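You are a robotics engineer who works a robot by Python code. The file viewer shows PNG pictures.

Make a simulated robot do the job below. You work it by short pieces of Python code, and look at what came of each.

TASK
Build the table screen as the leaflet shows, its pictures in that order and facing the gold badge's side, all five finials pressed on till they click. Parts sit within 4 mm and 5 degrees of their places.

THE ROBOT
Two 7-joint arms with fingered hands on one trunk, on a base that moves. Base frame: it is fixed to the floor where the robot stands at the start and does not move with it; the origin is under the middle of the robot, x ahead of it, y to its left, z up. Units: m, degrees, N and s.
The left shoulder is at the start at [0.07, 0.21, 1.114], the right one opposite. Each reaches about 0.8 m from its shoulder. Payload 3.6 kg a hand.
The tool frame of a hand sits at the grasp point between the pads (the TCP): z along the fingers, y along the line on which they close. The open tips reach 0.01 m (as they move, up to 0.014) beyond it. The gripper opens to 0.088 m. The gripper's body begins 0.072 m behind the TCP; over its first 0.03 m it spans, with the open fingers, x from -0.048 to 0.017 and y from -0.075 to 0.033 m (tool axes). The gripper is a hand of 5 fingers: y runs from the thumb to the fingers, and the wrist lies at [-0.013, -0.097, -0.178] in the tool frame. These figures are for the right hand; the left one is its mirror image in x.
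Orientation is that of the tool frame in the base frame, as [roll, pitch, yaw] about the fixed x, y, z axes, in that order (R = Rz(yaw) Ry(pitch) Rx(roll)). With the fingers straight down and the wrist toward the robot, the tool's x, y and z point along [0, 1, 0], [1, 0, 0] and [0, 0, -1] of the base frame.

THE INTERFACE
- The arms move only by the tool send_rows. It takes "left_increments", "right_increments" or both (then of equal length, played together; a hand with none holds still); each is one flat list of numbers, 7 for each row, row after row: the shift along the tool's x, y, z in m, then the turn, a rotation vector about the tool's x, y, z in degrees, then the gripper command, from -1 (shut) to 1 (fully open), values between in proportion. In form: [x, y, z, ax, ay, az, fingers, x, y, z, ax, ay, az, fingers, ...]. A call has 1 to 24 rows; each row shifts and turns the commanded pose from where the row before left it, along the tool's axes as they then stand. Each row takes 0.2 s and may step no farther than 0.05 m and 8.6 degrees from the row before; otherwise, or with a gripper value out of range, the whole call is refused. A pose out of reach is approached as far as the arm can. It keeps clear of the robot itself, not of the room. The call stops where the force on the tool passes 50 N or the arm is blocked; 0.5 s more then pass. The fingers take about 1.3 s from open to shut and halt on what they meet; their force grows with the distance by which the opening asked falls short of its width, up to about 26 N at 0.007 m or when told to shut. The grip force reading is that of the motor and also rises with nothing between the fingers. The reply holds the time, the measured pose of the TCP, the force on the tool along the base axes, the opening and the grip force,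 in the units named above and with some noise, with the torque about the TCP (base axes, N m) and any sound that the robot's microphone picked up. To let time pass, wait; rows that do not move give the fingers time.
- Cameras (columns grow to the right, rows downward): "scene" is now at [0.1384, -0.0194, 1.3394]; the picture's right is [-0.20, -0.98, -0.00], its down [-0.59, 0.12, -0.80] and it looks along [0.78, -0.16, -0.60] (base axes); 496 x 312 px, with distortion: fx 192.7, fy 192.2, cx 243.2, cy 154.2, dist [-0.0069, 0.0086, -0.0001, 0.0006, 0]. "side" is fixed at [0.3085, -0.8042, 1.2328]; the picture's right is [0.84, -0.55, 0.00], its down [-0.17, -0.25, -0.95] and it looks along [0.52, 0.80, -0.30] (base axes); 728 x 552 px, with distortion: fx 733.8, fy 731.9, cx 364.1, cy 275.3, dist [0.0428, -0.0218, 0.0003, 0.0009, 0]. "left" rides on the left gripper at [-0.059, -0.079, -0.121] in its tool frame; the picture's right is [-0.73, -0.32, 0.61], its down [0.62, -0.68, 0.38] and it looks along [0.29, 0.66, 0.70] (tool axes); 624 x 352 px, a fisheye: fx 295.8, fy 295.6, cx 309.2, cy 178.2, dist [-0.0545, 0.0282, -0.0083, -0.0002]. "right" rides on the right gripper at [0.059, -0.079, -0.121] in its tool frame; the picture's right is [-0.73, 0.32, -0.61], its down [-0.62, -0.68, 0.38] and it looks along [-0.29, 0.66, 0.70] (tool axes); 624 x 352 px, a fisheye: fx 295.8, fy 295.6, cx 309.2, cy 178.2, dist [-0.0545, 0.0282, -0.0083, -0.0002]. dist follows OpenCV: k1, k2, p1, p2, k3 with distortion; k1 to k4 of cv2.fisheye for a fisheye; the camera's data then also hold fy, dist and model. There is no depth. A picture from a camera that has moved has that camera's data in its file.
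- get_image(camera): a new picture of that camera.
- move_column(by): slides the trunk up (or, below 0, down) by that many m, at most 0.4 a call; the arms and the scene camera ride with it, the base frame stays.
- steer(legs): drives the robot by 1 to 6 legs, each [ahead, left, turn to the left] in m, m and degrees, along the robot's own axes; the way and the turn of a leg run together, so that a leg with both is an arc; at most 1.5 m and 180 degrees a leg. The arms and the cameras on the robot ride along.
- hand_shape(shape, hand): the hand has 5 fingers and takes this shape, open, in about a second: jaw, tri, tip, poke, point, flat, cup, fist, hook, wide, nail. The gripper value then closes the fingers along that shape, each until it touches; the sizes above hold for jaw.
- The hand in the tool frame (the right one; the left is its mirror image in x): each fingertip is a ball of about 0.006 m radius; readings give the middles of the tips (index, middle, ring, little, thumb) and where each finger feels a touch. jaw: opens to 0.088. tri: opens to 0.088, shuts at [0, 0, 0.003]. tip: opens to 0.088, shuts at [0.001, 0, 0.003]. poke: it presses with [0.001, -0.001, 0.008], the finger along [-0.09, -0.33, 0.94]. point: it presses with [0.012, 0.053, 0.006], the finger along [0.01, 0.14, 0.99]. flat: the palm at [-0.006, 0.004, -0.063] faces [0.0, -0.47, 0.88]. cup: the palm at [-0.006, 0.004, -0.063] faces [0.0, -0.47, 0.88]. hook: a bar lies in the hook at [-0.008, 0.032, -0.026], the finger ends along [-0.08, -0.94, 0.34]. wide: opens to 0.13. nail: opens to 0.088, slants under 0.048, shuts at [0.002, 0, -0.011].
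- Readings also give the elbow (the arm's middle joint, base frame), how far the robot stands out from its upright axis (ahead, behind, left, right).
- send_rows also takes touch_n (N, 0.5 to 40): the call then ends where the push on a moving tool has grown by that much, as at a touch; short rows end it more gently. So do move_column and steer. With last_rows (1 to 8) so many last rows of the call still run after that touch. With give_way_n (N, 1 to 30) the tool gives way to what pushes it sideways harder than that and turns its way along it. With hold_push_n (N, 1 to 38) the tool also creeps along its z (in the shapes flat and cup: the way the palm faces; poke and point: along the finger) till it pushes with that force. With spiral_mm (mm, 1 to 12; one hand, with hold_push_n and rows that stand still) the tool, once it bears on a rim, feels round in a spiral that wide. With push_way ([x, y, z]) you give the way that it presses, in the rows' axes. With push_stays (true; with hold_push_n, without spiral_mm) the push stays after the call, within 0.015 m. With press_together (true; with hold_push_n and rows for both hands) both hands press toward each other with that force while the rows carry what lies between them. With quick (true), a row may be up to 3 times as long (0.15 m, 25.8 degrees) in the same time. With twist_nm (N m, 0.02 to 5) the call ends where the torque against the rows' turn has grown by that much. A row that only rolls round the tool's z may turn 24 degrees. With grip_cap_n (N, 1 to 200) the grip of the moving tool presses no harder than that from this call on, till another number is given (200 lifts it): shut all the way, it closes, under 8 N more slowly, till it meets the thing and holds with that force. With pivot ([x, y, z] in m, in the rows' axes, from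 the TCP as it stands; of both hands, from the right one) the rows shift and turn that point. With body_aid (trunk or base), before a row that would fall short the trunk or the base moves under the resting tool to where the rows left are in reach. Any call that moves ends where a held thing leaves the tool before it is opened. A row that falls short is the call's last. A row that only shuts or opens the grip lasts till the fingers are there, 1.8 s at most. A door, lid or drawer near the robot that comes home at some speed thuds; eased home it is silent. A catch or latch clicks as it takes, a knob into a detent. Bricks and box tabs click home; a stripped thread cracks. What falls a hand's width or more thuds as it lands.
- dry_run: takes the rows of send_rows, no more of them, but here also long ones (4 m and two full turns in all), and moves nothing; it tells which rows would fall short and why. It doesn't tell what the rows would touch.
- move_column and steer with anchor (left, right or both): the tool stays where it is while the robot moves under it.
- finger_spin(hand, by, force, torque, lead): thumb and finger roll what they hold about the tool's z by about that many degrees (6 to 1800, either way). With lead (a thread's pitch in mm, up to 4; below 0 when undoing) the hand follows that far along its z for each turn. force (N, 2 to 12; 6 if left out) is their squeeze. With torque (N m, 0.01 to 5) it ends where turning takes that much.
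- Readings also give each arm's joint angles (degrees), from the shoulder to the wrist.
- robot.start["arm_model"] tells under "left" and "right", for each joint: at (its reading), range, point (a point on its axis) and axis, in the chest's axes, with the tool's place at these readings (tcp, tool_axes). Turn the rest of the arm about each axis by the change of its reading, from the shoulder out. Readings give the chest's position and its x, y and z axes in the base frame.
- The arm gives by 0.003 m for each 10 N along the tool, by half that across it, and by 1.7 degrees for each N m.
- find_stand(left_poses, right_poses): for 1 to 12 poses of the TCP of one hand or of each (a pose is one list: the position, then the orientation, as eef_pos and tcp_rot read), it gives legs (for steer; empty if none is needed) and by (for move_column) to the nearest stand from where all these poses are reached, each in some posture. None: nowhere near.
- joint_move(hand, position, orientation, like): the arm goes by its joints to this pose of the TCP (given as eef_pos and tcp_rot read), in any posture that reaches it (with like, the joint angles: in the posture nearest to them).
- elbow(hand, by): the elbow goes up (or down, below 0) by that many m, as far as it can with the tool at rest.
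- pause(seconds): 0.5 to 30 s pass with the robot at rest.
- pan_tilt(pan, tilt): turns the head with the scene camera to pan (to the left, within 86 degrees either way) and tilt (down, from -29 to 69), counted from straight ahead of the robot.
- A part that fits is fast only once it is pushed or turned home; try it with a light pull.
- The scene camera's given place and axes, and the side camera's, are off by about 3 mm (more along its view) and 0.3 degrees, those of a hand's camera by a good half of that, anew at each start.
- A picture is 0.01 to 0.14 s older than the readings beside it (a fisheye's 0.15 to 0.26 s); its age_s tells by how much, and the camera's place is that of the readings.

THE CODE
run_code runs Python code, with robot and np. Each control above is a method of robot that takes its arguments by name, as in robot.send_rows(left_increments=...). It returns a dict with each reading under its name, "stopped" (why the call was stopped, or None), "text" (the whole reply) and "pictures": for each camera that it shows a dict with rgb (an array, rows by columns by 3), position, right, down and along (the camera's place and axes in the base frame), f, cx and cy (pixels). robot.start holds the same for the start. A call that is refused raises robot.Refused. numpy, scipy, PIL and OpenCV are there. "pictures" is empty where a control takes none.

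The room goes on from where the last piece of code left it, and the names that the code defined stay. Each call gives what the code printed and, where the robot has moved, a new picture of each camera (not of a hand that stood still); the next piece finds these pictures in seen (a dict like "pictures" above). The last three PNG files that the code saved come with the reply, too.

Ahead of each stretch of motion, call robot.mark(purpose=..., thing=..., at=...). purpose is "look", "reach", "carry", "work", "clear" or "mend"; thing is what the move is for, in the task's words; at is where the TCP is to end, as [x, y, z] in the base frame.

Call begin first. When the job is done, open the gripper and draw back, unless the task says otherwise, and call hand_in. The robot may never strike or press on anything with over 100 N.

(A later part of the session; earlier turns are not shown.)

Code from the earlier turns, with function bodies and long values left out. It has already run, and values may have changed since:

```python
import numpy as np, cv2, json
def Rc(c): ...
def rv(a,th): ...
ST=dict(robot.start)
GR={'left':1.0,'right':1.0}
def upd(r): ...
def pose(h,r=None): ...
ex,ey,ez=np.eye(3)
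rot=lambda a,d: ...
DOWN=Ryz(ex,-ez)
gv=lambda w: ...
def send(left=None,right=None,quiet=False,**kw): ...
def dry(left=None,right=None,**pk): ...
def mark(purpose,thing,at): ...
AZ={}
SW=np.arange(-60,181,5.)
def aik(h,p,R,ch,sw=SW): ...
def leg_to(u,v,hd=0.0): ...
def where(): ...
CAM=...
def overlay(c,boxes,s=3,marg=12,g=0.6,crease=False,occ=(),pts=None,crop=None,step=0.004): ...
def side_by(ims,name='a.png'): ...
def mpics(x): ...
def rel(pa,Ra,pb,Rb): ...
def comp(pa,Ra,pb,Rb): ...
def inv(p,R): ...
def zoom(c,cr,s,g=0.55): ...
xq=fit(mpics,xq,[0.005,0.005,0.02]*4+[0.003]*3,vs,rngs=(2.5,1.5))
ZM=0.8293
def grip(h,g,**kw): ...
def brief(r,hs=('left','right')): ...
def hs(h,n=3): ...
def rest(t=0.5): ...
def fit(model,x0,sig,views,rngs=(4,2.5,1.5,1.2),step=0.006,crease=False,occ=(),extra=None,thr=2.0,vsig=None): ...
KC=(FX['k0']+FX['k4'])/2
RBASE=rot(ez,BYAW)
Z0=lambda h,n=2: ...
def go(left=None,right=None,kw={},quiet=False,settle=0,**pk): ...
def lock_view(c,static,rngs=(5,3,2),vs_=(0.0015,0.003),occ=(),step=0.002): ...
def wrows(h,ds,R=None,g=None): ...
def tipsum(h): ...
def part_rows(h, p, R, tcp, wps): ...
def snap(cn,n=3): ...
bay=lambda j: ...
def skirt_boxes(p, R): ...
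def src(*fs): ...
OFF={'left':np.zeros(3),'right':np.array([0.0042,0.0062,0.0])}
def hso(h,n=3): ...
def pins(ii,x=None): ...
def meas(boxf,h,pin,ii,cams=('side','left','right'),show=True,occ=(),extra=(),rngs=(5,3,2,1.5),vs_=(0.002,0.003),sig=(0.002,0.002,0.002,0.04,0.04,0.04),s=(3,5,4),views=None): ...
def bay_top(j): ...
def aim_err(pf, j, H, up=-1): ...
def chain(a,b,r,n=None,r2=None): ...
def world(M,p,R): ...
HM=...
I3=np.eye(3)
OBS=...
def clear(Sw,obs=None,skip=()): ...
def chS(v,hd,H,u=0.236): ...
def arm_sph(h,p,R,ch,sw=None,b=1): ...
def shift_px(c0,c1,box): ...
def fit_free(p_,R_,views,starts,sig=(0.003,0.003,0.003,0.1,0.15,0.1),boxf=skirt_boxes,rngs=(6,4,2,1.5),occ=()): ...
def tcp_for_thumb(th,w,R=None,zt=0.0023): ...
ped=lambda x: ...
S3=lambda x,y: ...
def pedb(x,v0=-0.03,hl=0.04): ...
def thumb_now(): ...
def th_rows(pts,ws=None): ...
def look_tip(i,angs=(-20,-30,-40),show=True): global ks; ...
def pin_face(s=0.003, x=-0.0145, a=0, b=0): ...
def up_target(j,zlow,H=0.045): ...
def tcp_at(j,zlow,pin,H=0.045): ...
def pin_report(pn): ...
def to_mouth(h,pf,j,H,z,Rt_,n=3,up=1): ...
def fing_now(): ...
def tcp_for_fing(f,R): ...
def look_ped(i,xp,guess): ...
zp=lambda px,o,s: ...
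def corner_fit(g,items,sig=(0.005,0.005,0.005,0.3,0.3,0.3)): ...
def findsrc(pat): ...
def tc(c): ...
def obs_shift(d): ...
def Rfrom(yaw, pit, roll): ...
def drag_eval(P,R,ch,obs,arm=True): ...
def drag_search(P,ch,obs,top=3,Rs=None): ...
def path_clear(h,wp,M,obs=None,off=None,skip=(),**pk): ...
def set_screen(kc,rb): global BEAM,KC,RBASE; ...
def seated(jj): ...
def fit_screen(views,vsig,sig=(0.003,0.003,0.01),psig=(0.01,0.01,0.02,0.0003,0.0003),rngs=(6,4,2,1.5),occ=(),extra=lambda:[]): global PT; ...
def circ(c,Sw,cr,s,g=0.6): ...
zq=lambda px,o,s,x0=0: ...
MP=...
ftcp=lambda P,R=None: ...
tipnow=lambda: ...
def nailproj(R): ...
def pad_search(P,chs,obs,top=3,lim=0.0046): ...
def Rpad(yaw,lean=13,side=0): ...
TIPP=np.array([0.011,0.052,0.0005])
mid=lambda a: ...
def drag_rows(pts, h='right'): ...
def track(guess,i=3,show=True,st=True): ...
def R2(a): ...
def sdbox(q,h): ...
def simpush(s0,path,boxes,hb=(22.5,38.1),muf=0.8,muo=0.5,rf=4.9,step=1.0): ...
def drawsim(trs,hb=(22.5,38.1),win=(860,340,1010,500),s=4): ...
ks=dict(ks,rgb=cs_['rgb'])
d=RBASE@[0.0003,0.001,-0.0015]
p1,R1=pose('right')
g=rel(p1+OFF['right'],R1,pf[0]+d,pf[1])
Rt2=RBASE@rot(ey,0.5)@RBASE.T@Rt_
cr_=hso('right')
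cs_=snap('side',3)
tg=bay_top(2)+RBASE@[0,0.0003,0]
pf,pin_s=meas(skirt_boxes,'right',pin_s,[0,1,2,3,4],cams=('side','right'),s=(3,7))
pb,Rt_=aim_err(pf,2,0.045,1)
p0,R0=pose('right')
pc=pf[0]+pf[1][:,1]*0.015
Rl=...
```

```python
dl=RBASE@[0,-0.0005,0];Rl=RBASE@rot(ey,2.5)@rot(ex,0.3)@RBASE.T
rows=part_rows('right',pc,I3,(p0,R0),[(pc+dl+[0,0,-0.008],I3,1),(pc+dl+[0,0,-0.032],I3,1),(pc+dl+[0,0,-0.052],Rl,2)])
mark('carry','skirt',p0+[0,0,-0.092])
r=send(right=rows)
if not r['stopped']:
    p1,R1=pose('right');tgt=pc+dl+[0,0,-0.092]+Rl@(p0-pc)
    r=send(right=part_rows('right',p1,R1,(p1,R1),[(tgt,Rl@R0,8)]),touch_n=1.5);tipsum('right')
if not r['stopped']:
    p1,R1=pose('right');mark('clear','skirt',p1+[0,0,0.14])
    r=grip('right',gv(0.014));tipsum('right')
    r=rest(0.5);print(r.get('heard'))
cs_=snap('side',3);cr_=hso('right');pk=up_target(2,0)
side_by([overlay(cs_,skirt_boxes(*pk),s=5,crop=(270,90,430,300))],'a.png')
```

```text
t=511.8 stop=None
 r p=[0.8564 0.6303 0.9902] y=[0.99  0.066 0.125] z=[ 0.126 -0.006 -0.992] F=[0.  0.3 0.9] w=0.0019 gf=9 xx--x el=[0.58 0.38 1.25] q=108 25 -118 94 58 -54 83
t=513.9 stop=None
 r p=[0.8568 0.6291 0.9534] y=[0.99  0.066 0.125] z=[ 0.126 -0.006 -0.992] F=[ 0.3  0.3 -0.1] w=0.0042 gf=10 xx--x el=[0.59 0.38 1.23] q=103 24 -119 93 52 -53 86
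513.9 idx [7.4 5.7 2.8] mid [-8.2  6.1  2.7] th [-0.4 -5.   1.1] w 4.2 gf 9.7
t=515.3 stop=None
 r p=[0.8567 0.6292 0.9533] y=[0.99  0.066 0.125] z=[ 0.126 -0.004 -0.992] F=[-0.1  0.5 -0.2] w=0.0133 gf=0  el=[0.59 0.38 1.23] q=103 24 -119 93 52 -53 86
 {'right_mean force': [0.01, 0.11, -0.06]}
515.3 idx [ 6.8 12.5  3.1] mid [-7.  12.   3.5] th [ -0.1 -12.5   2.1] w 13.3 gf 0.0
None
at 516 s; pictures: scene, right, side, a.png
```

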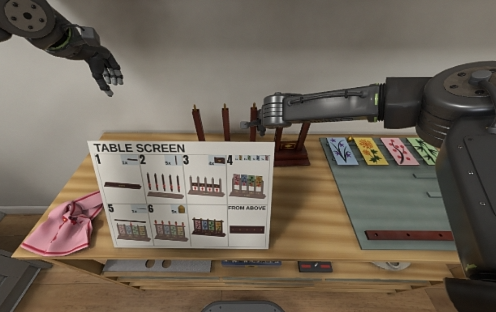

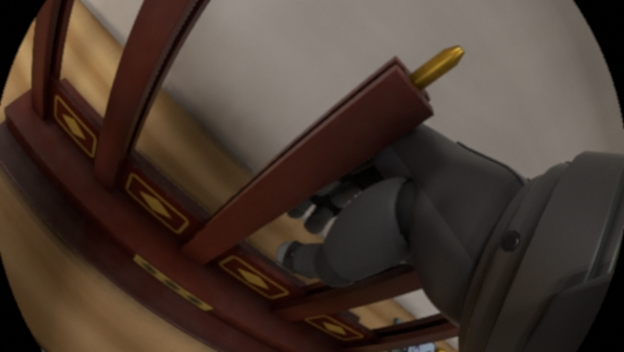

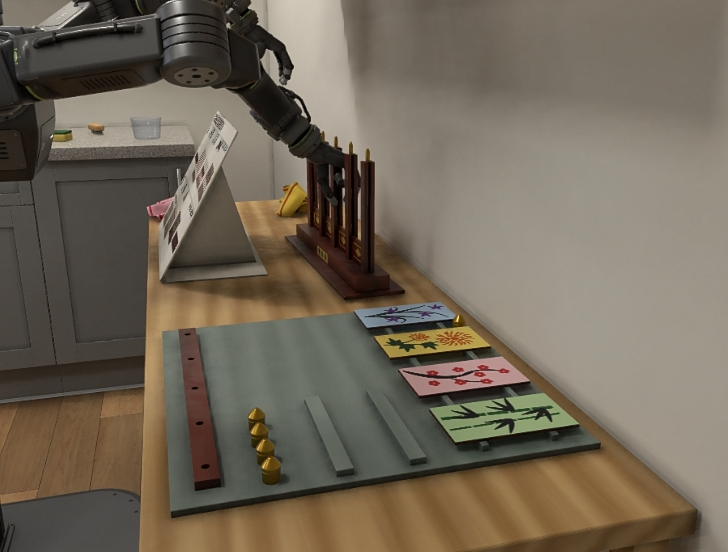

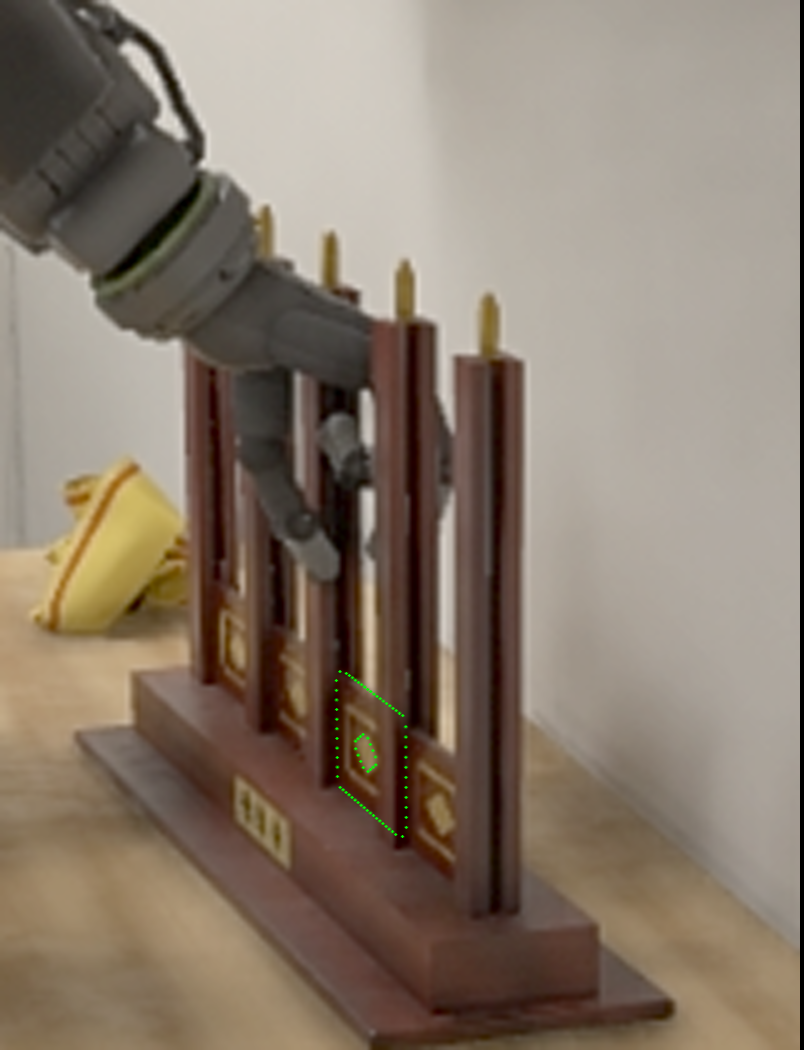

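```python
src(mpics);print(xq)
VP={'blue':0.3105,'yellow':0.2003,'pink':0.089,'green':-0.0197};BAYOF={'pink':0,'blue':1,'green':2,'yellow':3}
ML=MP*[-1,1,1,1];TIPL=TIPP*[-1,1,1]
def best_arm(h,p,R,ch,obs=None):
    o=aik(h,p,R,ch)
    if o is None:return 'FAR'
    Q,El,M,L,W=o;S=ch[0]+ch[1]@AZ[h]['P'][1];ok=np.where(M[1]>2)[0]
    if not len(ok):return 'L%.2f lim'%L
    i=ok[M[1,ok].argmax()];A=np.array(chain(W,El[i],0.036,r2=0.045)+[(*El[i],0.062)]+chain(El[i],S,0.055));ca=clear(A,obs)
    return 'L%.2f m%.0f sw%d %.0f%s'%(L,M[1,i],SW[i],ca[0]*1000,ca[1])
def ins_pose(j,zlow,lean,hl=4,d=0.022):
    Rp=RBASE@rot(ey,-lean);low=bay_top(j)+[0,0,zlow];return low+Rp@[0,0,0.143-d+0.003],RBASE@rot(ey,-lean-hl)@DOWN
for H in (1.18,1.24,1.30):
    print('H',H)
    for j in range(4):
        for dv in (-0.1,0.0,0.1,0.2):
            ch=chS(bay(j)[1]+dv,0,H,0.231);o=[]
            for zl,ln in ((0.03,8),(0.003,7),(-0.04,3),(-0.13,0)):
                p,R=ins_pose(j,zl,ln);o.append(best_arm('right',p,R,ch)+' h%.0f'%(clear(world(HM['tri'],p,R),{k:OBS[k] for k in ('shelf','leaflet')})[0]*1000))
            if j in(0,3):print('  bay',j,'dv',dv,o)
```

```text
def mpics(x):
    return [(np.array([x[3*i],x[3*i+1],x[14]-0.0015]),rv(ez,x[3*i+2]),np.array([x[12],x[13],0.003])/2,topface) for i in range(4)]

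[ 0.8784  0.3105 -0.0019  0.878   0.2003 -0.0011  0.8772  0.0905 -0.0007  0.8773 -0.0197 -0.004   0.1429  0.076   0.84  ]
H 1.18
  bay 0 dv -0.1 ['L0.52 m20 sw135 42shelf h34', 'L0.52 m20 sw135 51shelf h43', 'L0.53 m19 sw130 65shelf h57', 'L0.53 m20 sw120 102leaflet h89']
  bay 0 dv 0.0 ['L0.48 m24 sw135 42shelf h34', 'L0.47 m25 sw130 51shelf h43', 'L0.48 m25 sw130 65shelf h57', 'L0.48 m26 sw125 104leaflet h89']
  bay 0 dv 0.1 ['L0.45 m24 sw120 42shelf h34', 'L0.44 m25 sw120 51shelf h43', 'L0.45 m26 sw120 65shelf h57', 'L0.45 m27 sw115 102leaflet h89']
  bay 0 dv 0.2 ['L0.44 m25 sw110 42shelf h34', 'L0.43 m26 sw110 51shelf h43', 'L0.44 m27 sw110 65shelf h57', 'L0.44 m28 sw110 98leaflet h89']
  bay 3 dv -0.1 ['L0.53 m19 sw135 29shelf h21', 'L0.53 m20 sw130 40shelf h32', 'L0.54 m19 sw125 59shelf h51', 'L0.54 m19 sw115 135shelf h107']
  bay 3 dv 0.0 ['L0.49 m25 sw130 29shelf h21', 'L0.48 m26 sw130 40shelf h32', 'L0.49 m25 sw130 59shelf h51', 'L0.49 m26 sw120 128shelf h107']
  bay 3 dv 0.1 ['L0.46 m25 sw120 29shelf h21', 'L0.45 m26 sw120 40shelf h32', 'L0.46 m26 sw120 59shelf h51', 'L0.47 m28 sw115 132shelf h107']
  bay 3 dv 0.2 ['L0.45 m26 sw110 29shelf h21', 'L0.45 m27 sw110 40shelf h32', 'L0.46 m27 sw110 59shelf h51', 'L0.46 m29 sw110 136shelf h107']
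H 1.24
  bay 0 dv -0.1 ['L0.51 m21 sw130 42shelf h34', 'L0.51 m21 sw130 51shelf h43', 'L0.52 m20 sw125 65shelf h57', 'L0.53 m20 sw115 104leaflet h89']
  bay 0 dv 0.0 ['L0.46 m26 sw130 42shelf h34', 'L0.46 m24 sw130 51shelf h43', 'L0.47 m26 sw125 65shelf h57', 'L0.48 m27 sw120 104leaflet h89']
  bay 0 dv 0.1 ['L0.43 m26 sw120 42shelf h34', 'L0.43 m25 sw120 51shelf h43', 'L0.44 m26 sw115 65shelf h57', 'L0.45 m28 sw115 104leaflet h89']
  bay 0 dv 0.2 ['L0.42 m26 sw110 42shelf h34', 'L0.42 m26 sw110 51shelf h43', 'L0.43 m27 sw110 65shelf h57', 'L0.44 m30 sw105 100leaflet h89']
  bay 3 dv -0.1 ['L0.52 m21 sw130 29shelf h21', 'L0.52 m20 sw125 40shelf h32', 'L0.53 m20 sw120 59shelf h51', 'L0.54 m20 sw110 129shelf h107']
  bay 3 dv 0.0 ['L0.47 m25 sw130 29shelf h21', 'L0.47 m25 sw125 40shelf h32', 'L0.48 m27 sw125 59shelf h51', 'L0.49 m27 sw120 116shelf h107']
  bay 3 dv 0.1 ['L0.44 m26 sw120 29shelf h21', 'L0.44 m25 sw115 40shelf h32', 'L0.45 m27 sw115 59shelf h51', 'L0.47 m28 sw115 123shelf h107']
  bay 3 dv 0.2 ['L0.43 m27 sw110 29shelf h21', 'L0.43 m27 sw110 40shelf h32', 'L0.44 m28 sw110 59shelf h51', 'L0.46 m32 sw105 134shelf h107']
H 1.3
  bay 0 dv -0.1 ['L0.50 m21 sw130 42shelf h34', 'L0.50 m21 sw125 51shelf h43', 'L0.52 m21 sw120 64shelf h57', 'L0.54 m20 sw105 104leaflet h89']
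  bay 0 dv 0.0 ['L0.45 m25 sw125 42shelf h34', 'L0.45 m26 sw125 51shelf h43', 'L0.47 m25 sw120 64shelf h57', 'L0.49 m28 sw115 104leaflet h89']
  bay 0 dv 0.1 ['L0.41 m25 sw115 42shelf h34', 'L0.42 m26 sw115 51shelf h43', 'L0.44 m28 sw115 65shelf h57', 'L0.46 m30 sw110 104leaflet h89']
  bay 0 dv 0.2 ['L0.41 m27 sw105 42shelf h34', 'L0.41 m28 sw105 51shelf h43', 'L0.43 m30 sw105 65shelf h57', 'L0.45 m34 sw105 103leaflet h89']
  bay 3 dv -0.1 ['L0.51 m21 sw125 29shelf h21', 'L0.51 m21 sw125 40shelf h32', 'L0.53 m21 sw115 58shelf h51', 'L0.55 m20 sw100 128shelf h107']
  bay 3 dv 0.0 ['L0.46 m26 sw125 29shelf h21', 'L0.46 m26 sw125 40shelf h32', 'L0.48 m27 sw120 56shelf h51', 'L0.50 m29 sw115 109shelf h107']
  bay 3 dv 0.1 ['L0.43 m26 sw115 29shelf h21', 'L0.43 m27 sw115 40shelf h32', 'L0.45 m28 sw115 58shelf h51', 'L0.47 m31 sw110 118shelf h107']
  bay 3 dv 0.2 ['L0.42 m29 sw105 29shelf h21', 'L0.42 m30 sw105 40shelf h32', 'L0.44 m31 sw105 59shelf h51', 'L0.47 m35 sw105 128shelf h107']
at 516 s; pictures: none, as the robot has not moved
```

```python
Rh=rot(ey,6)@DOWN
print(Rh[:,2])
def hook_tcp(Tt,R,w): return np.array(Tt)-R@[0,w/2+0.0045,0.0035]
def Rleft(yaw,lean=10): return rot(ez,yaw)@rot(ey,-lean)@DOWN
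def sphd(A,B_):
    D=np.linalg.norm(A[:,None,:3]-B_[None,:,:3],axis=2)-A[:,None,3]-B_[None,:,3];i=np.unravel_index(D.argmin(),D.shape);return round(D[i]*1000),i
ob=dict(OBS);ob.pop('pics');ob.pop('railA');ob.pop('railB')
for nm in ('blue','green'):
  v=VP[nm]
  for dv in (0.1,0.16,0.22,0.28):
    ch=chS(v+dv,0,1.18,0.231);pr=hook_tcp((0.955,v,0.87),Rh,0.05);o=[best_arm('right',pr,Rh,ch),best_arm('right',hook_tcp((0.835,v,0.95),DOWN,0.02),DOWN,ch)]
    for yw in (-30,-45,-60):
        R=Rleft(yw);pl=np.array([0.8175,v+0.015,0.841])-R@TIPL
        SR=np.r_[world(HM['tri'],pr-[0.015,0,0.008],Rh),arm_sph('right',pr,Rh,ch)[0] if aik('right',pr,Rh,ch) else np.zeros((0,4))]
        o.append('yw%d '%yw+best_arm('left',pl,R,ch)+' hh%d'%sphd(world(ML,pl,R),SR)[0]+' ob%.0f%s'%((lambda c_:(c_[0]*1000,c_[1]))(clear(world(ML,pl,R),ob))))
    print(nm,dv,o)
```

```text
[-0.1045  0.     -0.9945]
blue 0.1 ['L0.57 m34 sw110 118wall', 'L0.44 m26 sw115 184shelf', 'yw-30 L0.46 m36 sw100 3leaflet hh73 ob16mat', 'yw-45 L0.47 m46 sw90 -20leaflet hh68 ob16mat', 'yw-60 L0.50 m46 sw85 -36leaflet hh64 ob16mat']
blue 0.16 ['L0.56 m35 sw110 118wall', 'L0.43 m27 sw110 203brk', 'yw-30 L0.49 m32 sw90 -8leaflet hh73 ob16mat', 'yw-45 L0.50 m36 sw80 -30leaflet hh68 ob16mat', 'yw-60 L0.52 m36 sw80 -43leaflet hh64 ob16mat']
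blue 0.22 ['L0.56 m36 sw105 118wall', 'L0.43 m28 sw105 204post4', 'yw-30 L0.52 m21 sw75 -11leaflet hh73 ob16mat', 'yw-45 L0.53 m25 sw75 -31leaflet hh68 ob16mat', 'yw-60 L0.55 m25 sw80 -44leaflet hh64 ob16mat']
blue 0.28 ['L0.57 m37 sw105 118wall', 'L0.43 m32 sw105 204post4', 'yw-30 L0.56 m8 sw70 -2strut hh73 ob16mat', 'yw-45 L0.56 m12 sw75 -23leaflet hh68 ob16mat', 'yw-60 L0.58 m12 sw75 -36leaflet hh64 ob16mat']
green 0.1 ['L0.57 m34 sw110 118wall', 'L0.44 m26 sw115 198shelf', 'yw-30 L0.46 m36 sw100 125mat hh73 ob16mat', 'yw-45 L0.47 m46 sw90 125mat hh68 ob16mat', 'yw-60 L0.50 m46 sw85 125pics hh64 ob16mat']
green 0.16 ['L0.56 m35 sw110 118wall', 'L0.43 m27 sw110 208shelf', 'yw-30 L0.49 m32 sw90 125mat hh73 ob16mat', 'yw-45 L0.50 m36 sw80 125mat hh68 ob16mat', 'yw-60 L0.52 m36 sw80 125pics hh64 ob16mat']
green 0.22 ['L0.56 m36 sw105 118wall', 'L0.43 m28 sw105 217shelf', 'yw-30 L0.52 m21 sw75 125mat hh73 ob16mat', 'yw-45 L0.53 m25 sw75 125mat hh68 ob16mat', 'yw-60 L0.55 m25 sw80 125pics hh64 ob16mat']
green 0.28 ['L0.57 m37 sw105 118wall', 'L0.43 m32 sw105 219shelf', 'yw-30 L0.56 m8 sw70 125mat hh73 ob16mat', 'yw-45 L0.56 m12 sw75 125mat hh68 ob16mat', 'yw-60 L0.58 m12 sw75 125pics hh64 ob16mat']
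at 516 s; pictures: none, as the robot has not moved
```

```python
p0,R0=pose('right')
up=[(p0+[0,0,0.02],R0,gv(0.014),0.5),(p0+[0,0,0.085],R0,gv(0.014),0.7),(p0+[-0.008,0,0.15],R0,gv(0.02)),(np.array([0.80,0.56,1.12]),DOWN,gv(0.05))]
r=go(right=up,kw=dict(grip_cap_n=12))
cr_=hso('right');cs_=snap('side',3)
side_by([zoom(cs_,(270,110,430,310),4,0.7),zoom(cr_,(0,60,400,352),2.5,0.6)],'a.png')
mark('reach','green picture',(0.93,VP['green'],0.87))
r=upd(robot.steer(legs=[leg_to(0.233,0.125,0)]));brief(r);where()
r=upd(robot.hand_shape(shape='point',hand='left'));GR['left']=1.0;print(ST['left_fingertips'])
```

```text
t=518.0 stop=None
 r p=[0.8002 0.5595 1.1202] y=[ 1.    -0.002 -0.002] z=[-0.002  0.002 -1.   ] F=[-0.3  0.4 -0.5] w=0.0484 gf=0  el=[0.52 0.31 1.31] q=125 38 -113 103 82 -67 67
t=521.7 stop=None
 l p=[0.7998 0.429  1.1518] y=[0.999 0.047 0.002] z=[ 0.002 -0.002 -1.   ] F=[-0.6 -0.4  0.4] w=0.0381 gf=0  el=[0.44 0.58 1.3 ] q=137 57 -125 98 90 -64 42
 r p=[ 0.8006 -0.0122  1.1206] y=[ 1.    -0.01  -0.002] z=[-0.002  0.002 -1.   ] F=[ 0.2 -0.3 -0.3] w=0.0487 gf=0  el=[ 0.52 -0.26  1.32] q=124 38 -112 103 82 -67 66
robot [0.2387 0.1235] hd -0.1 chest [0.2387 0.1246 1.1764] [0.624, 0.267, 0.531, 0.453]
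[[-0.0117, 0.0566, -0.0024], [0.0076, -0.0056, -0.0462], [0.0211, -0.009, -0.0475], [0.0332, -0.0097, -0.0494], [-0.0163, 0.0278, -0.0216]]
at 523 s; pictures: scene, right, left, side, a.png
```

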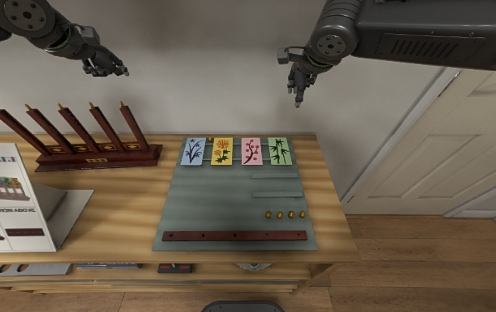

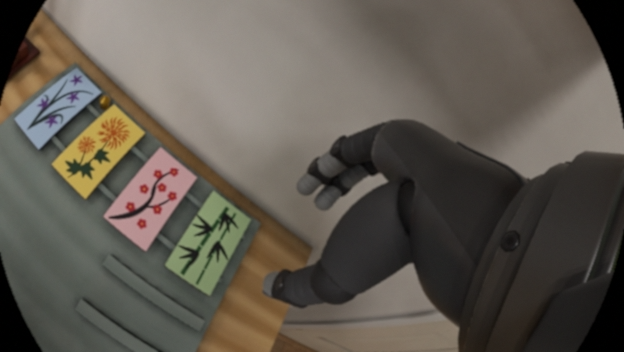

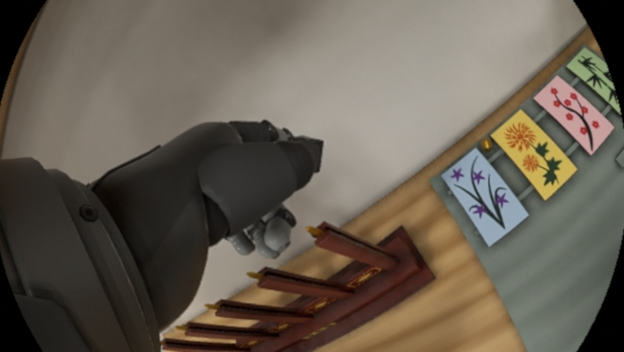

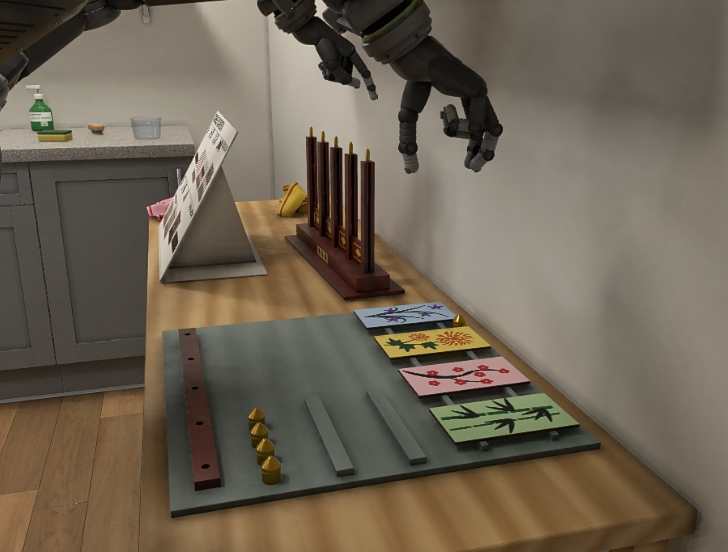

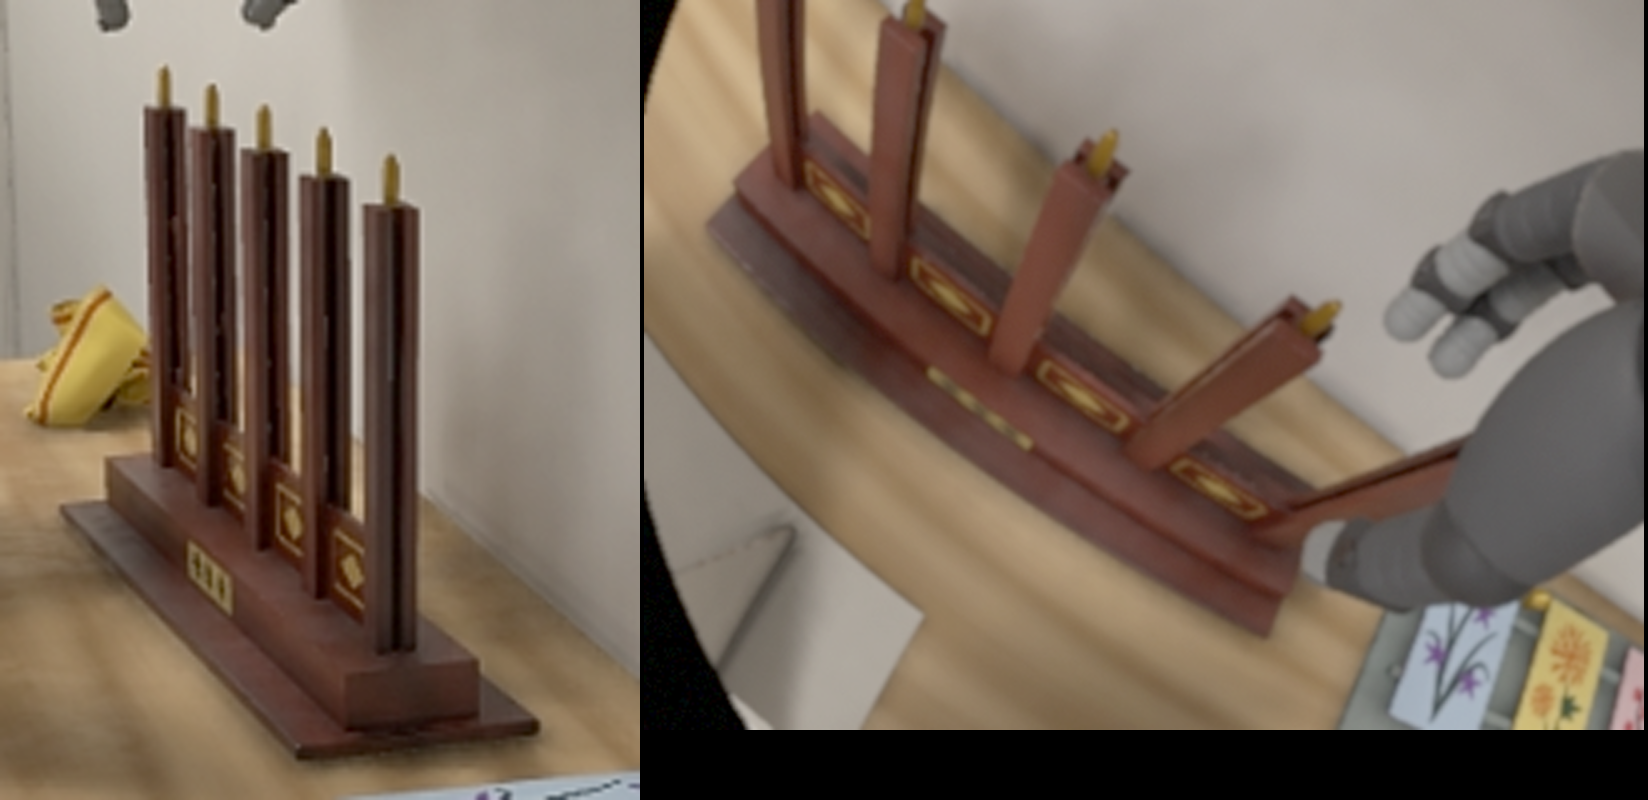

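```python
PH,PW=0.1429,0.076
def pic_boxes(p,R): return [(p,R,np.array([PH,PW,0.003])/2,lambda ax,si,sj,vi,vj:bool(vi!=vj))]
def newks(n=3):
    global ks
    ks=dict(ks,rgb=snap('side',n)['rgb']);ks.pop('lin',None);return ks
cr_=hs('right',3);cl_=hs('left',3);newks()
xq2=fit(mpics,xq,np.r_[np.tile([0.002,0.002,0.02],4),1e-5,1e-5,1e-5],[ks,cr_,cl_],rngs=(6,4,2,1.5),step=0.004,vsig=[(0.00005,0.00003),(0.005,0.004),(0.005,0.004)]);print(fit.info,((xq2-xq)*1000).round(1),fit.dv[:,:3]*1000)
fv=fit.views;xq=xq2
for h,k,c_ in (('right',fv[1],cr_),('left',fv[2],cl_)):
    OFF[h]=comp(k['position'],Rc(k),*inv(*CAM[h]))[0]-comp(c_['position'],Rc(c_),*inv(*CAM[h]))[0]
print(OFF)
PIC={nm:(np.array([xq[3*i],xq[3*i+1],0.8385]),rv(ez,xq[3*i+2])) for i,nm in enumerate(('blue','yellow','pink','green'))}
nm='green';pc_,Rp_=PIC[nm];v=pc_[1];TIPL=np.array([-0.0113,0.053,-0.0005])
RL=Rleft(-35);plh=np.array([pc_[0]-0.0605,v+0.012,0.856])-RL@TIPL
prh=hook_tcp((pc_[0]+0.079,v,0.898),Rh,0.05)
wl=[(np.array([0.76,0.30,1.08]),Rleft(-15,4)),(plh+[-0.01,0.03,0.06],RL),(plh,RL,None,0.5)]
wr=[(np.array([0.87,v,1.02]),rot(ey,3)@DOWN,gv(0.05)),(prh+[-0.002,0,0.04],Rh,gv(0.05)),(prh,Rh,gv(0.05),0.5)]
path_clear('left',wl,MP,off=np.zeros(3));path_clear('right',wr,HM['tri'],off=np.zeros(3));dry(left=wl,right=wr)
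```

```text
[(424, 0.12), (424, 0.04), (353, 0.04)] [-0.2 -0.  -1.6 -0.3  0.1 -2.4 -0.6 -1.7  3.6 -0.8 -0.1  1.   0.  -0.   0. ] [[ 0.001   0.0096  0.0043]
 [-1.0128 -0.0164 -1.3679]
 [-1.5601 -0.4322 -0.7998]]
{'left': array([0.0004, 0.0005, 0.0017]), 'right': array([-0.0012,  0.0013,  0.0003])}
14 rows 48shelf/m21 55shelf/m21 81shelf/m22 107shelf/m24 133shelf/m26 156shelf/m26 179shelf/m26 171pics/m28 146pics/m31 119pics/m33 92pics/m35 69pics/m35 48pics/m36 28pics/m36 23pics/m37
8 rows 67shelf/m22 70shelf/m23 91shelf/m23 101wall/m25 74wall/m28 45wall/m29 32wall/m30 31wall/m32 31wall/m33
14 rows: every row is in reach
left fingertips at the last pose, as now bent (base frame): [[0.778, -0.255, 0.86], [0.751, -0.188, 0.892], [0.76, -0.177, 0.893], [0.769, -0.17, 0.896], [0.755, -0.232, 0.874]]
right fingertips at the last pose, as now bent (base frame): [[0.911, -0.295, 0.898], [0.906, -0.31, 0.898], [0.872, -0.314, 0.952], [0.869, -0.322, 0.957], [0.848, -0.284, 0.905]]
at 523 s; pictures: scene, side
```

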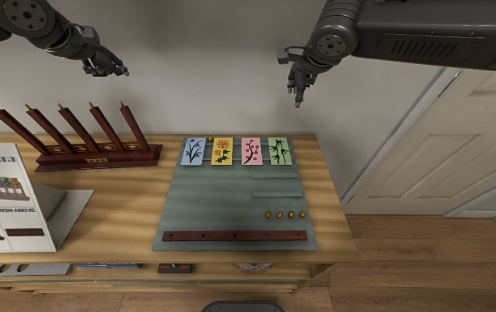

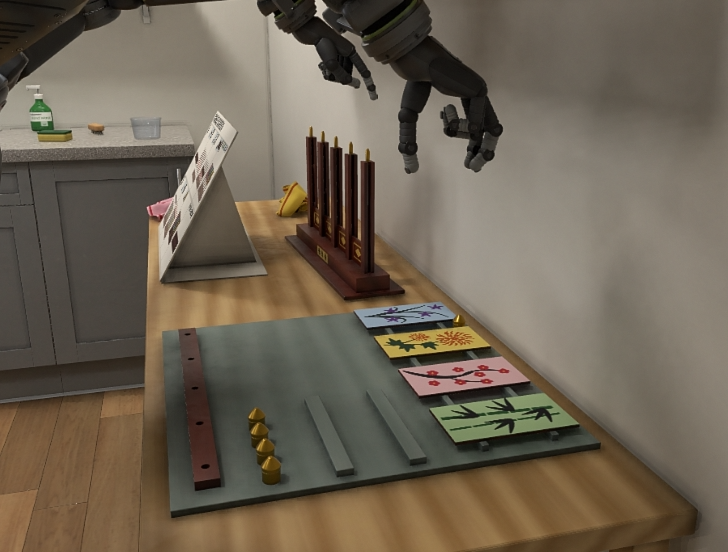

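```python
mark('reach','green picture',prh-[0.015,0,0.035])
r=go(left=wl,right=wr,settle=2)
def lockpics(h,names,c=None,occ=()):
    c=c or hso(h);b=[pic_boxes(*PIC[n])[0] for n in names]
    k=lock_view(c,b,rngs=(8,5,3,2),vs_=(0.004,0.003),occ=occ)
    OFF[h]=comp(k['position'],Rc(k),*inv(*CAM[h]))[0]-comp(c['raw'],Rc(c),*inv(*CAM[h]))[0];print(h,fit.info,'OFF',(OFF[h]*1000).round(1),'rot',np.degrees(fit.dv[0,3:]).round(2));return k
def tipsW(h): p,R=pose(h);return p+OFF[h]+np.array(ST[h+'_fingertips'])@R.T
left_=list(PIC);kr=lockpics('right',left_);kl=lockpics('left',left_);newks()
print(tipsW('left')[0],tipsW('right')[[0,1,4]])
b=[pic_boxes(*PIC[n])[0] for n in left_];S_=np.c_[np.r_[tipsW('left')[:1],tipsW('right')[[0,1,4]]],[0.0055]*4]
side_by([overlay(kl,b,s=1.5,crop=(200,0,624,352)),overlay(kr,b,s=1.5,crop=(0,0,424,352))],'b.png');side_by([circ(ks,S_,(400,310,600,460),6)],'a.png')
```

```text
t=527.3 stop=None
 l p=[0.7789 0.0305 0.8477] y=[ 0.809 -0.562  0.174] z=[ 0.144 -0.098 -0.985] F=[ 0.3 -0.   0.2] w=0.0806 gf=0  el=[0.61 0.36 1.14] q=86 10 -116 90 31 -41 82
 r p=[ 0.927  -0.0173  0.9052] y=[ 0.994  0.002 -0.106] z=[-0.106  0.005 -0.994] F=[-0.2  0.  -0.1] w=0.0485 gf=0  el=[ 0.6  -0.17  1.18] q=94 20 -116 59 83 -47 48
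 {'left_mean force': [0.14, -0.08, -0.04], 'right_mean force': [0.05, -0.01, -0.04]}
right [(409, 0.12)] OFF [ 0.1 -1.3 -0.8] rot [-0.05  0.08  0.06]
left [(169, 0.1)] OFF [-4.6 -0.4  0.4] rot [0.02 0.04 0.18]
[ 0.81   -0.0091  0.8571] [[ 0.9577 -0.0101  0.8981]
 [ 0.9566 -0.0251  0.8985]
 [ 0.8957 -0.0184  0.9048]]
at 527 s; pictures: scene, right, left, side, b.png, a.png
```

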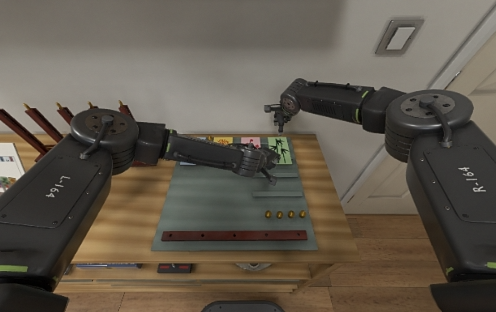

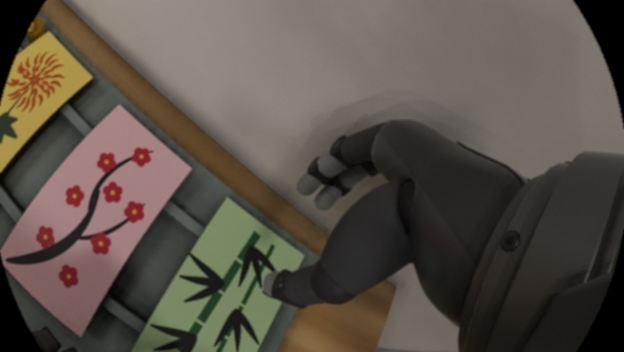

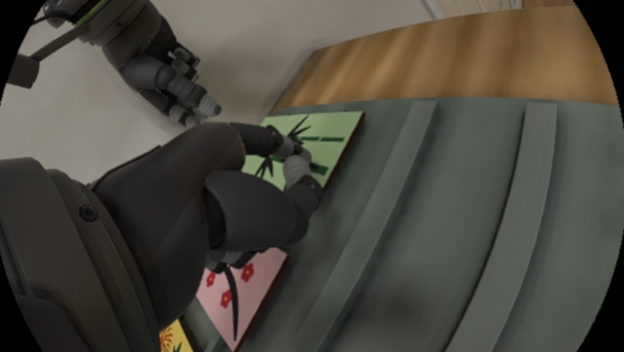

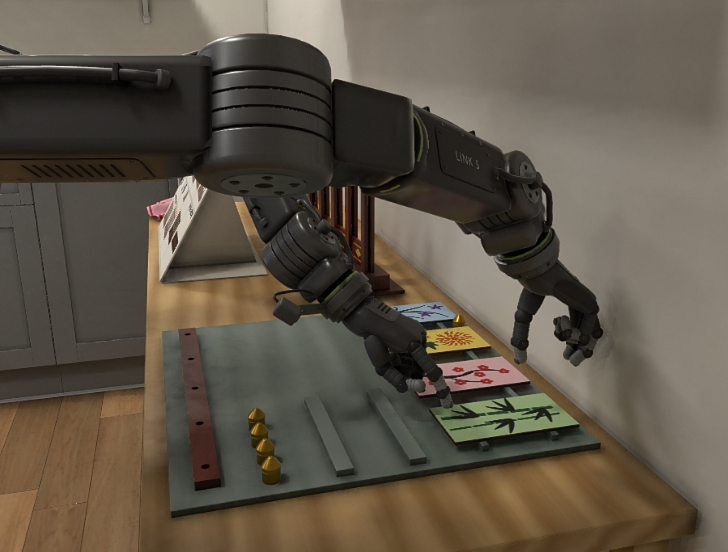

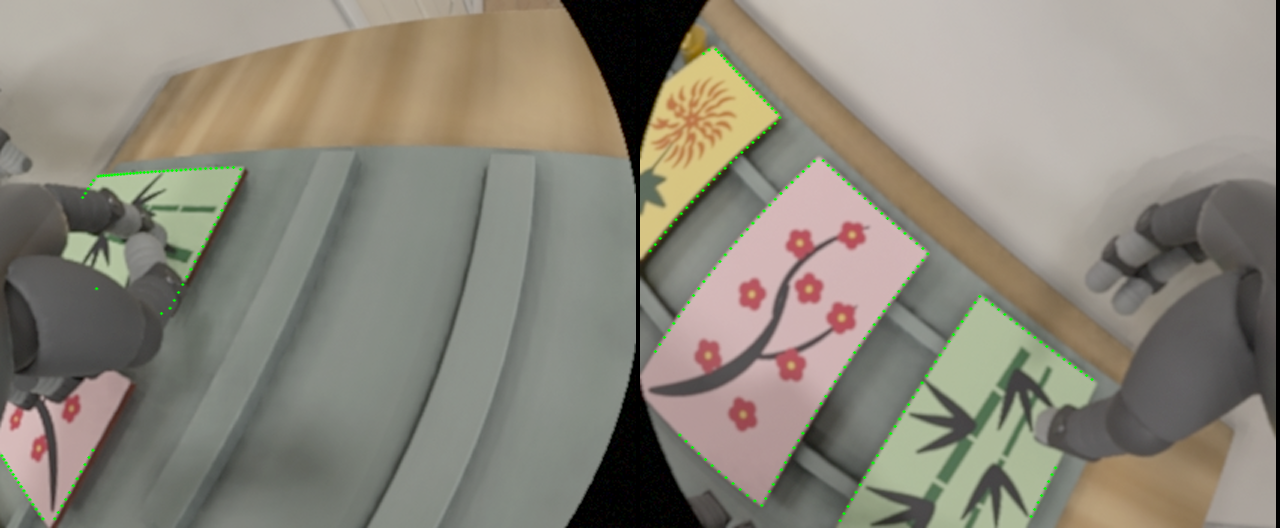

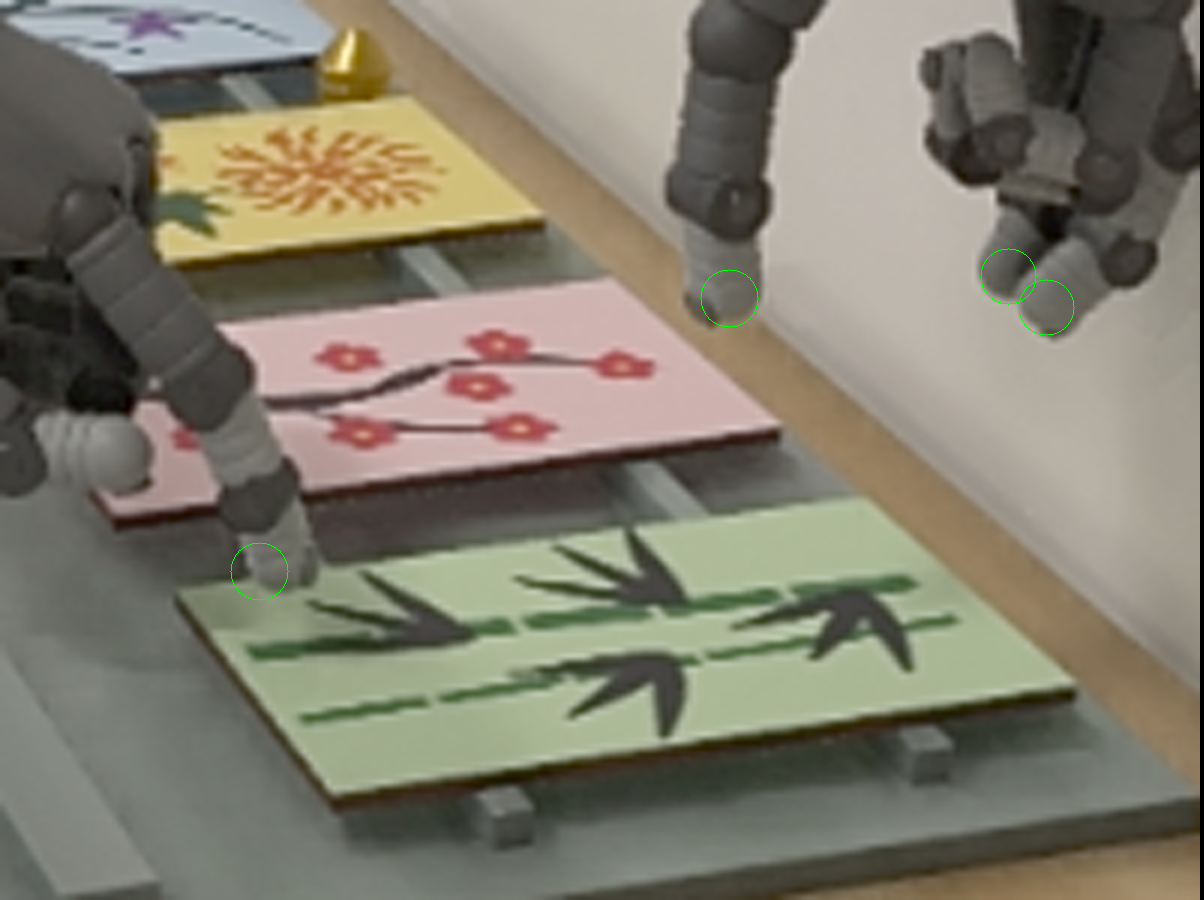

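```python
OFF['left']=np.array([-0.001,0.0,0.002]);print(tipsW('left')[0])
mark('work','green picture',pose('left')[0]+[0,0,-0.018])
r=send(left=wrows('left',[[0.002,0,-0.005],[0.001,0,-0.005]]+[[0,0,-0.0017]]*7)+Z0('left',1),touch_n=1.5);print(tipsW('left')[0])
def tilt_fit(nm,a0=(17,),views=None,sig=(0.002,0.002,0.0005,0.06,0.02),show=True,cr=(400,310,620,460),hinge=None):
    # picture standing on its near edge on the mat, raised by alpha
    g=PIC[nm];h0=np.array([g[0][0]-PH/2+0.001,g[0][1],ZM]) if hinge is None else hinge
    def P_(x):
        R=rv(ez,x[4])@rv(ey,-x[3]);return h0+x[:3]+R@[PH/2,0,0.0015],R
    views=views or [newks(),hso('right')];best=None
    for a in a0:
        x=fit(lambda x:pic_boxes(*P_(x)),[0,0,0,np.radians(a),0],sig,views,rngs=(6,4,2,1.5),step=0.003,vsig=[(0.00005,0.00003),(0.003,0.002)])
        if best is None or fit.score>best[0]:best=(fit.score,x,fit.info,fit.views)
    x=best[1];p,R=P_(x);k=best[3][1];c=views[1]
    OFF['right']=comp(k['position'],Rc(k),*inv(*CAM['right']))[0]-comp(c['raw'],Rc(c),*inv(*CAM['right']))[0]
    E=p+R@[PH/2,0,-0.0015];tw=tipsW('right')
    print('score %.0f'%best[0],best[2],'hinge',h0+x[:3],'alpha %.1f yaw %.1f'%tuple(np.degrees(x[3:])),'edge',E,'OFF',(OFF['right']*1000).round(1));print('  tips in picture frame from top edge',[((t-E)@R*1000).round(1).tolist() for t in tw[[0,1,4]]])
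    if show:
        S_=np.c_[tw[[0,1,4]],[0.0055]*3];side_by([circ(views[0],S_,cr,5),overlay(k,pic_boxes(p,R),s=2,crop=(60,60,460,352))],'a.png')
    return h0+x[:3],np.degrees(x[3]),p,R,E
Hg,al,pp,Rp,E=tilt_fit('green',(17,12,7))
```

```text
[ 0.8136 -0.0086  0.8587]
t=529.3 stop=stopped in row 7 (left hand): the force on the tool changed by as much as was asked; the commanded pose now lies on the row's line, as far along as the tool got
 l p=[0.7822 0.0303 0.8325] y=[ 0.808 -0.562  0.175] z=[ 0.145 -0.099 -0.985] F=[-0.5  0.3  0.1] w=0.0806 gf=0 x---- el=[0.61 0.36 1.13] q=84 10 -116 87 30 -40 82
 {'stopped in row 7 (left hand)': "the force on the tool changed by as much as was asked; the commanded pose now lies on the row's line, as far along as the tool got"}
[ 0.8171 -0.0101  0.8441]
score 173 [(137, 0.12), (78, 0.04)] hinge [ 0.8076 -0.0131  0.8303] alpha 11.3 yaw -0.2 edge [ 0.9478 -0.0135  0.8582] OFF [ 1.9  7.2 -1.5]
  tips in picture frame from top edge [[19.1, 12.4, 36.4], [18.2, -2.6, 37.0], [-40.4, 3.9, 55.0]]
at 529 s; pictures: scene, left, side, a.png
```

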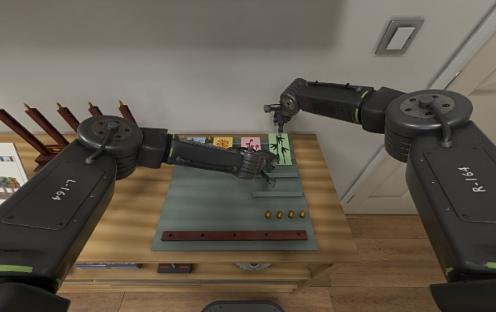

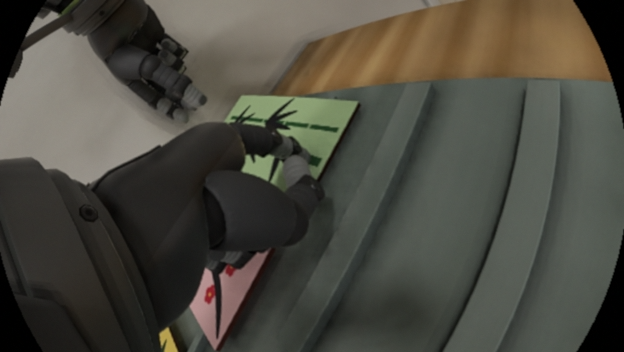

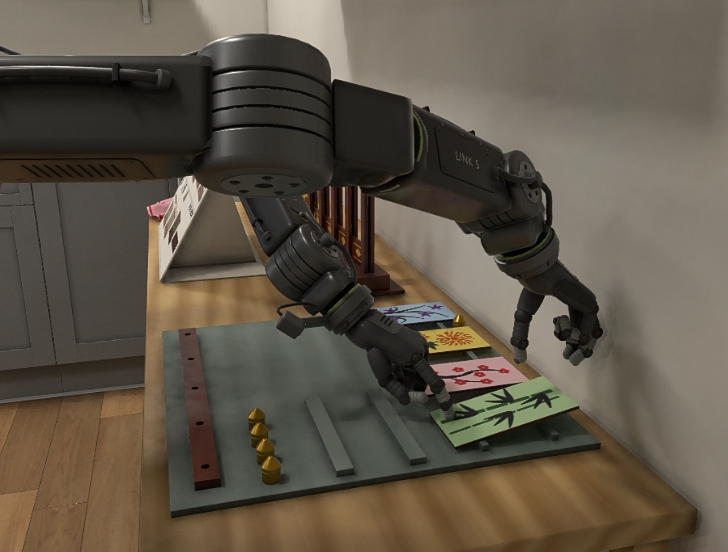

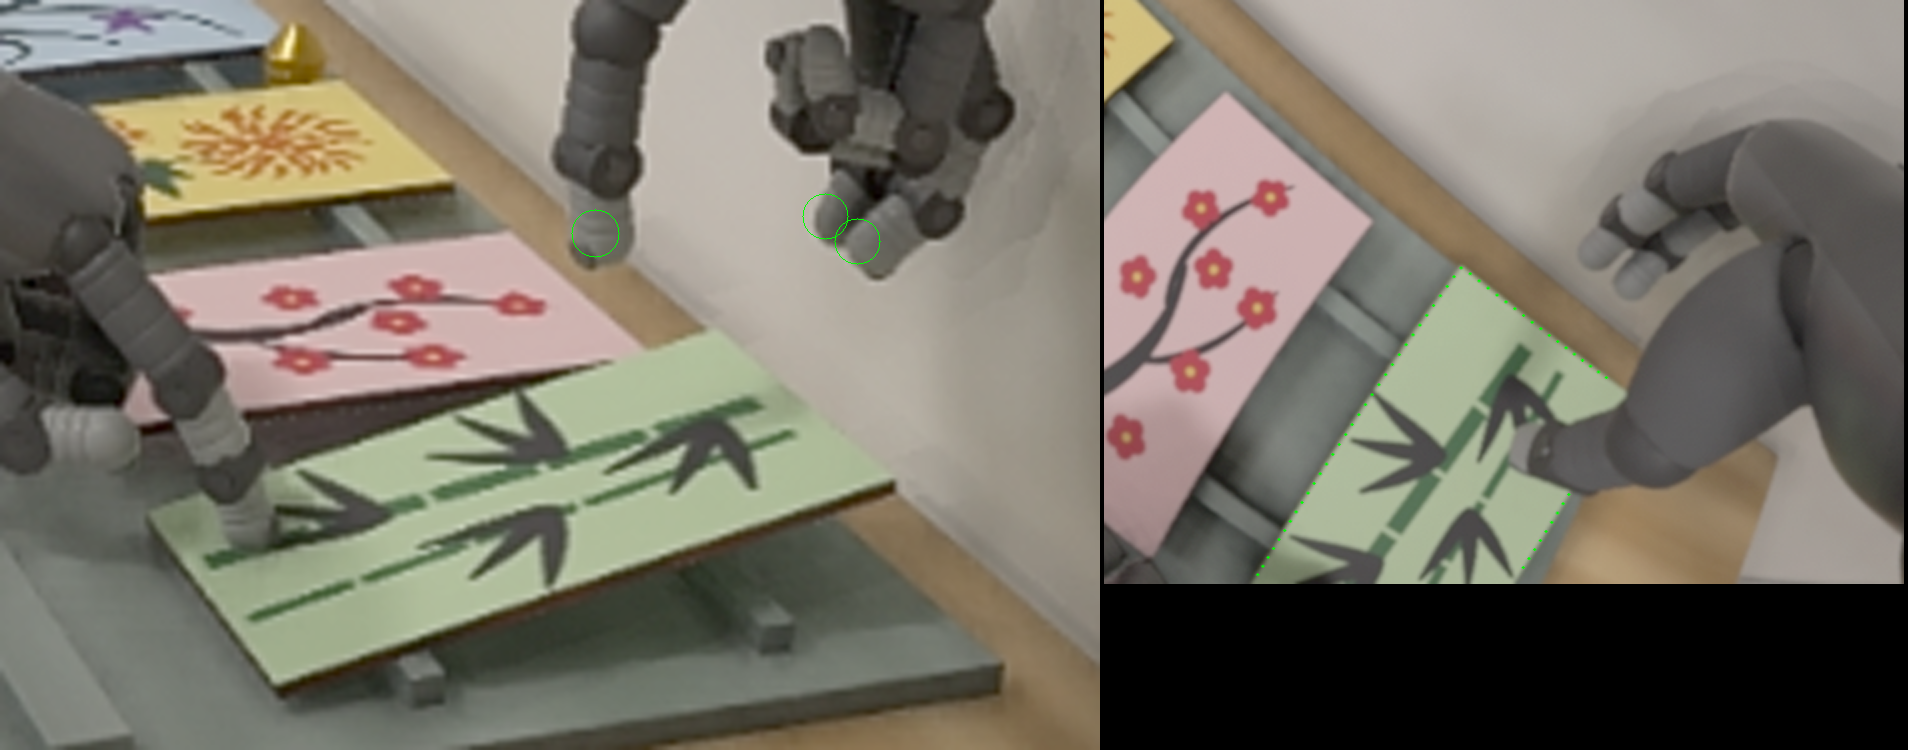

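```python
r=send(left=wrows('left',[[0,0,-0.0008],[0,0,-0.0008]])+Z0('left',2));OFF['right']=np.array([0.0001,-0.0013,-0.0008])
Hg,al,pp,Rp,E=tilt_fit('green',(17,14,11),sig=(0.002,0.0005,0.002,0.06,0.01))
```

```text
t=530.2 stop=None
 l p=[0.7811 0.0313 0.8313] y=[ 0.807 -0.563  0.177] z=[ 0.145 -0.101 -0.984] F=[-0.5 -0.4  1.3] w=0.0000 gf=0 x---- el=[0.61 0.36 1.13] q=84 10 -116 87 29 -39 82
 {'left_mean force': [-0.5, 0.7, 0.9]}
score 162 [(145, 0.17), (77, 0.04)] hinge [ 0.8069 -0.02    0.8289] alpha 18.8 yaw -0.2 edge [ 0.9422 -0.0205  0.8749] OFF [-0.1  0.3  0.5]
  tips in picture frame from top edge [[22.2, 12.2, 18.7], [21.4, -2.8, 19.4], [-34.3, 3.7, 44.9]]
at 530 s; pictures: scene, left, side, a.png
```

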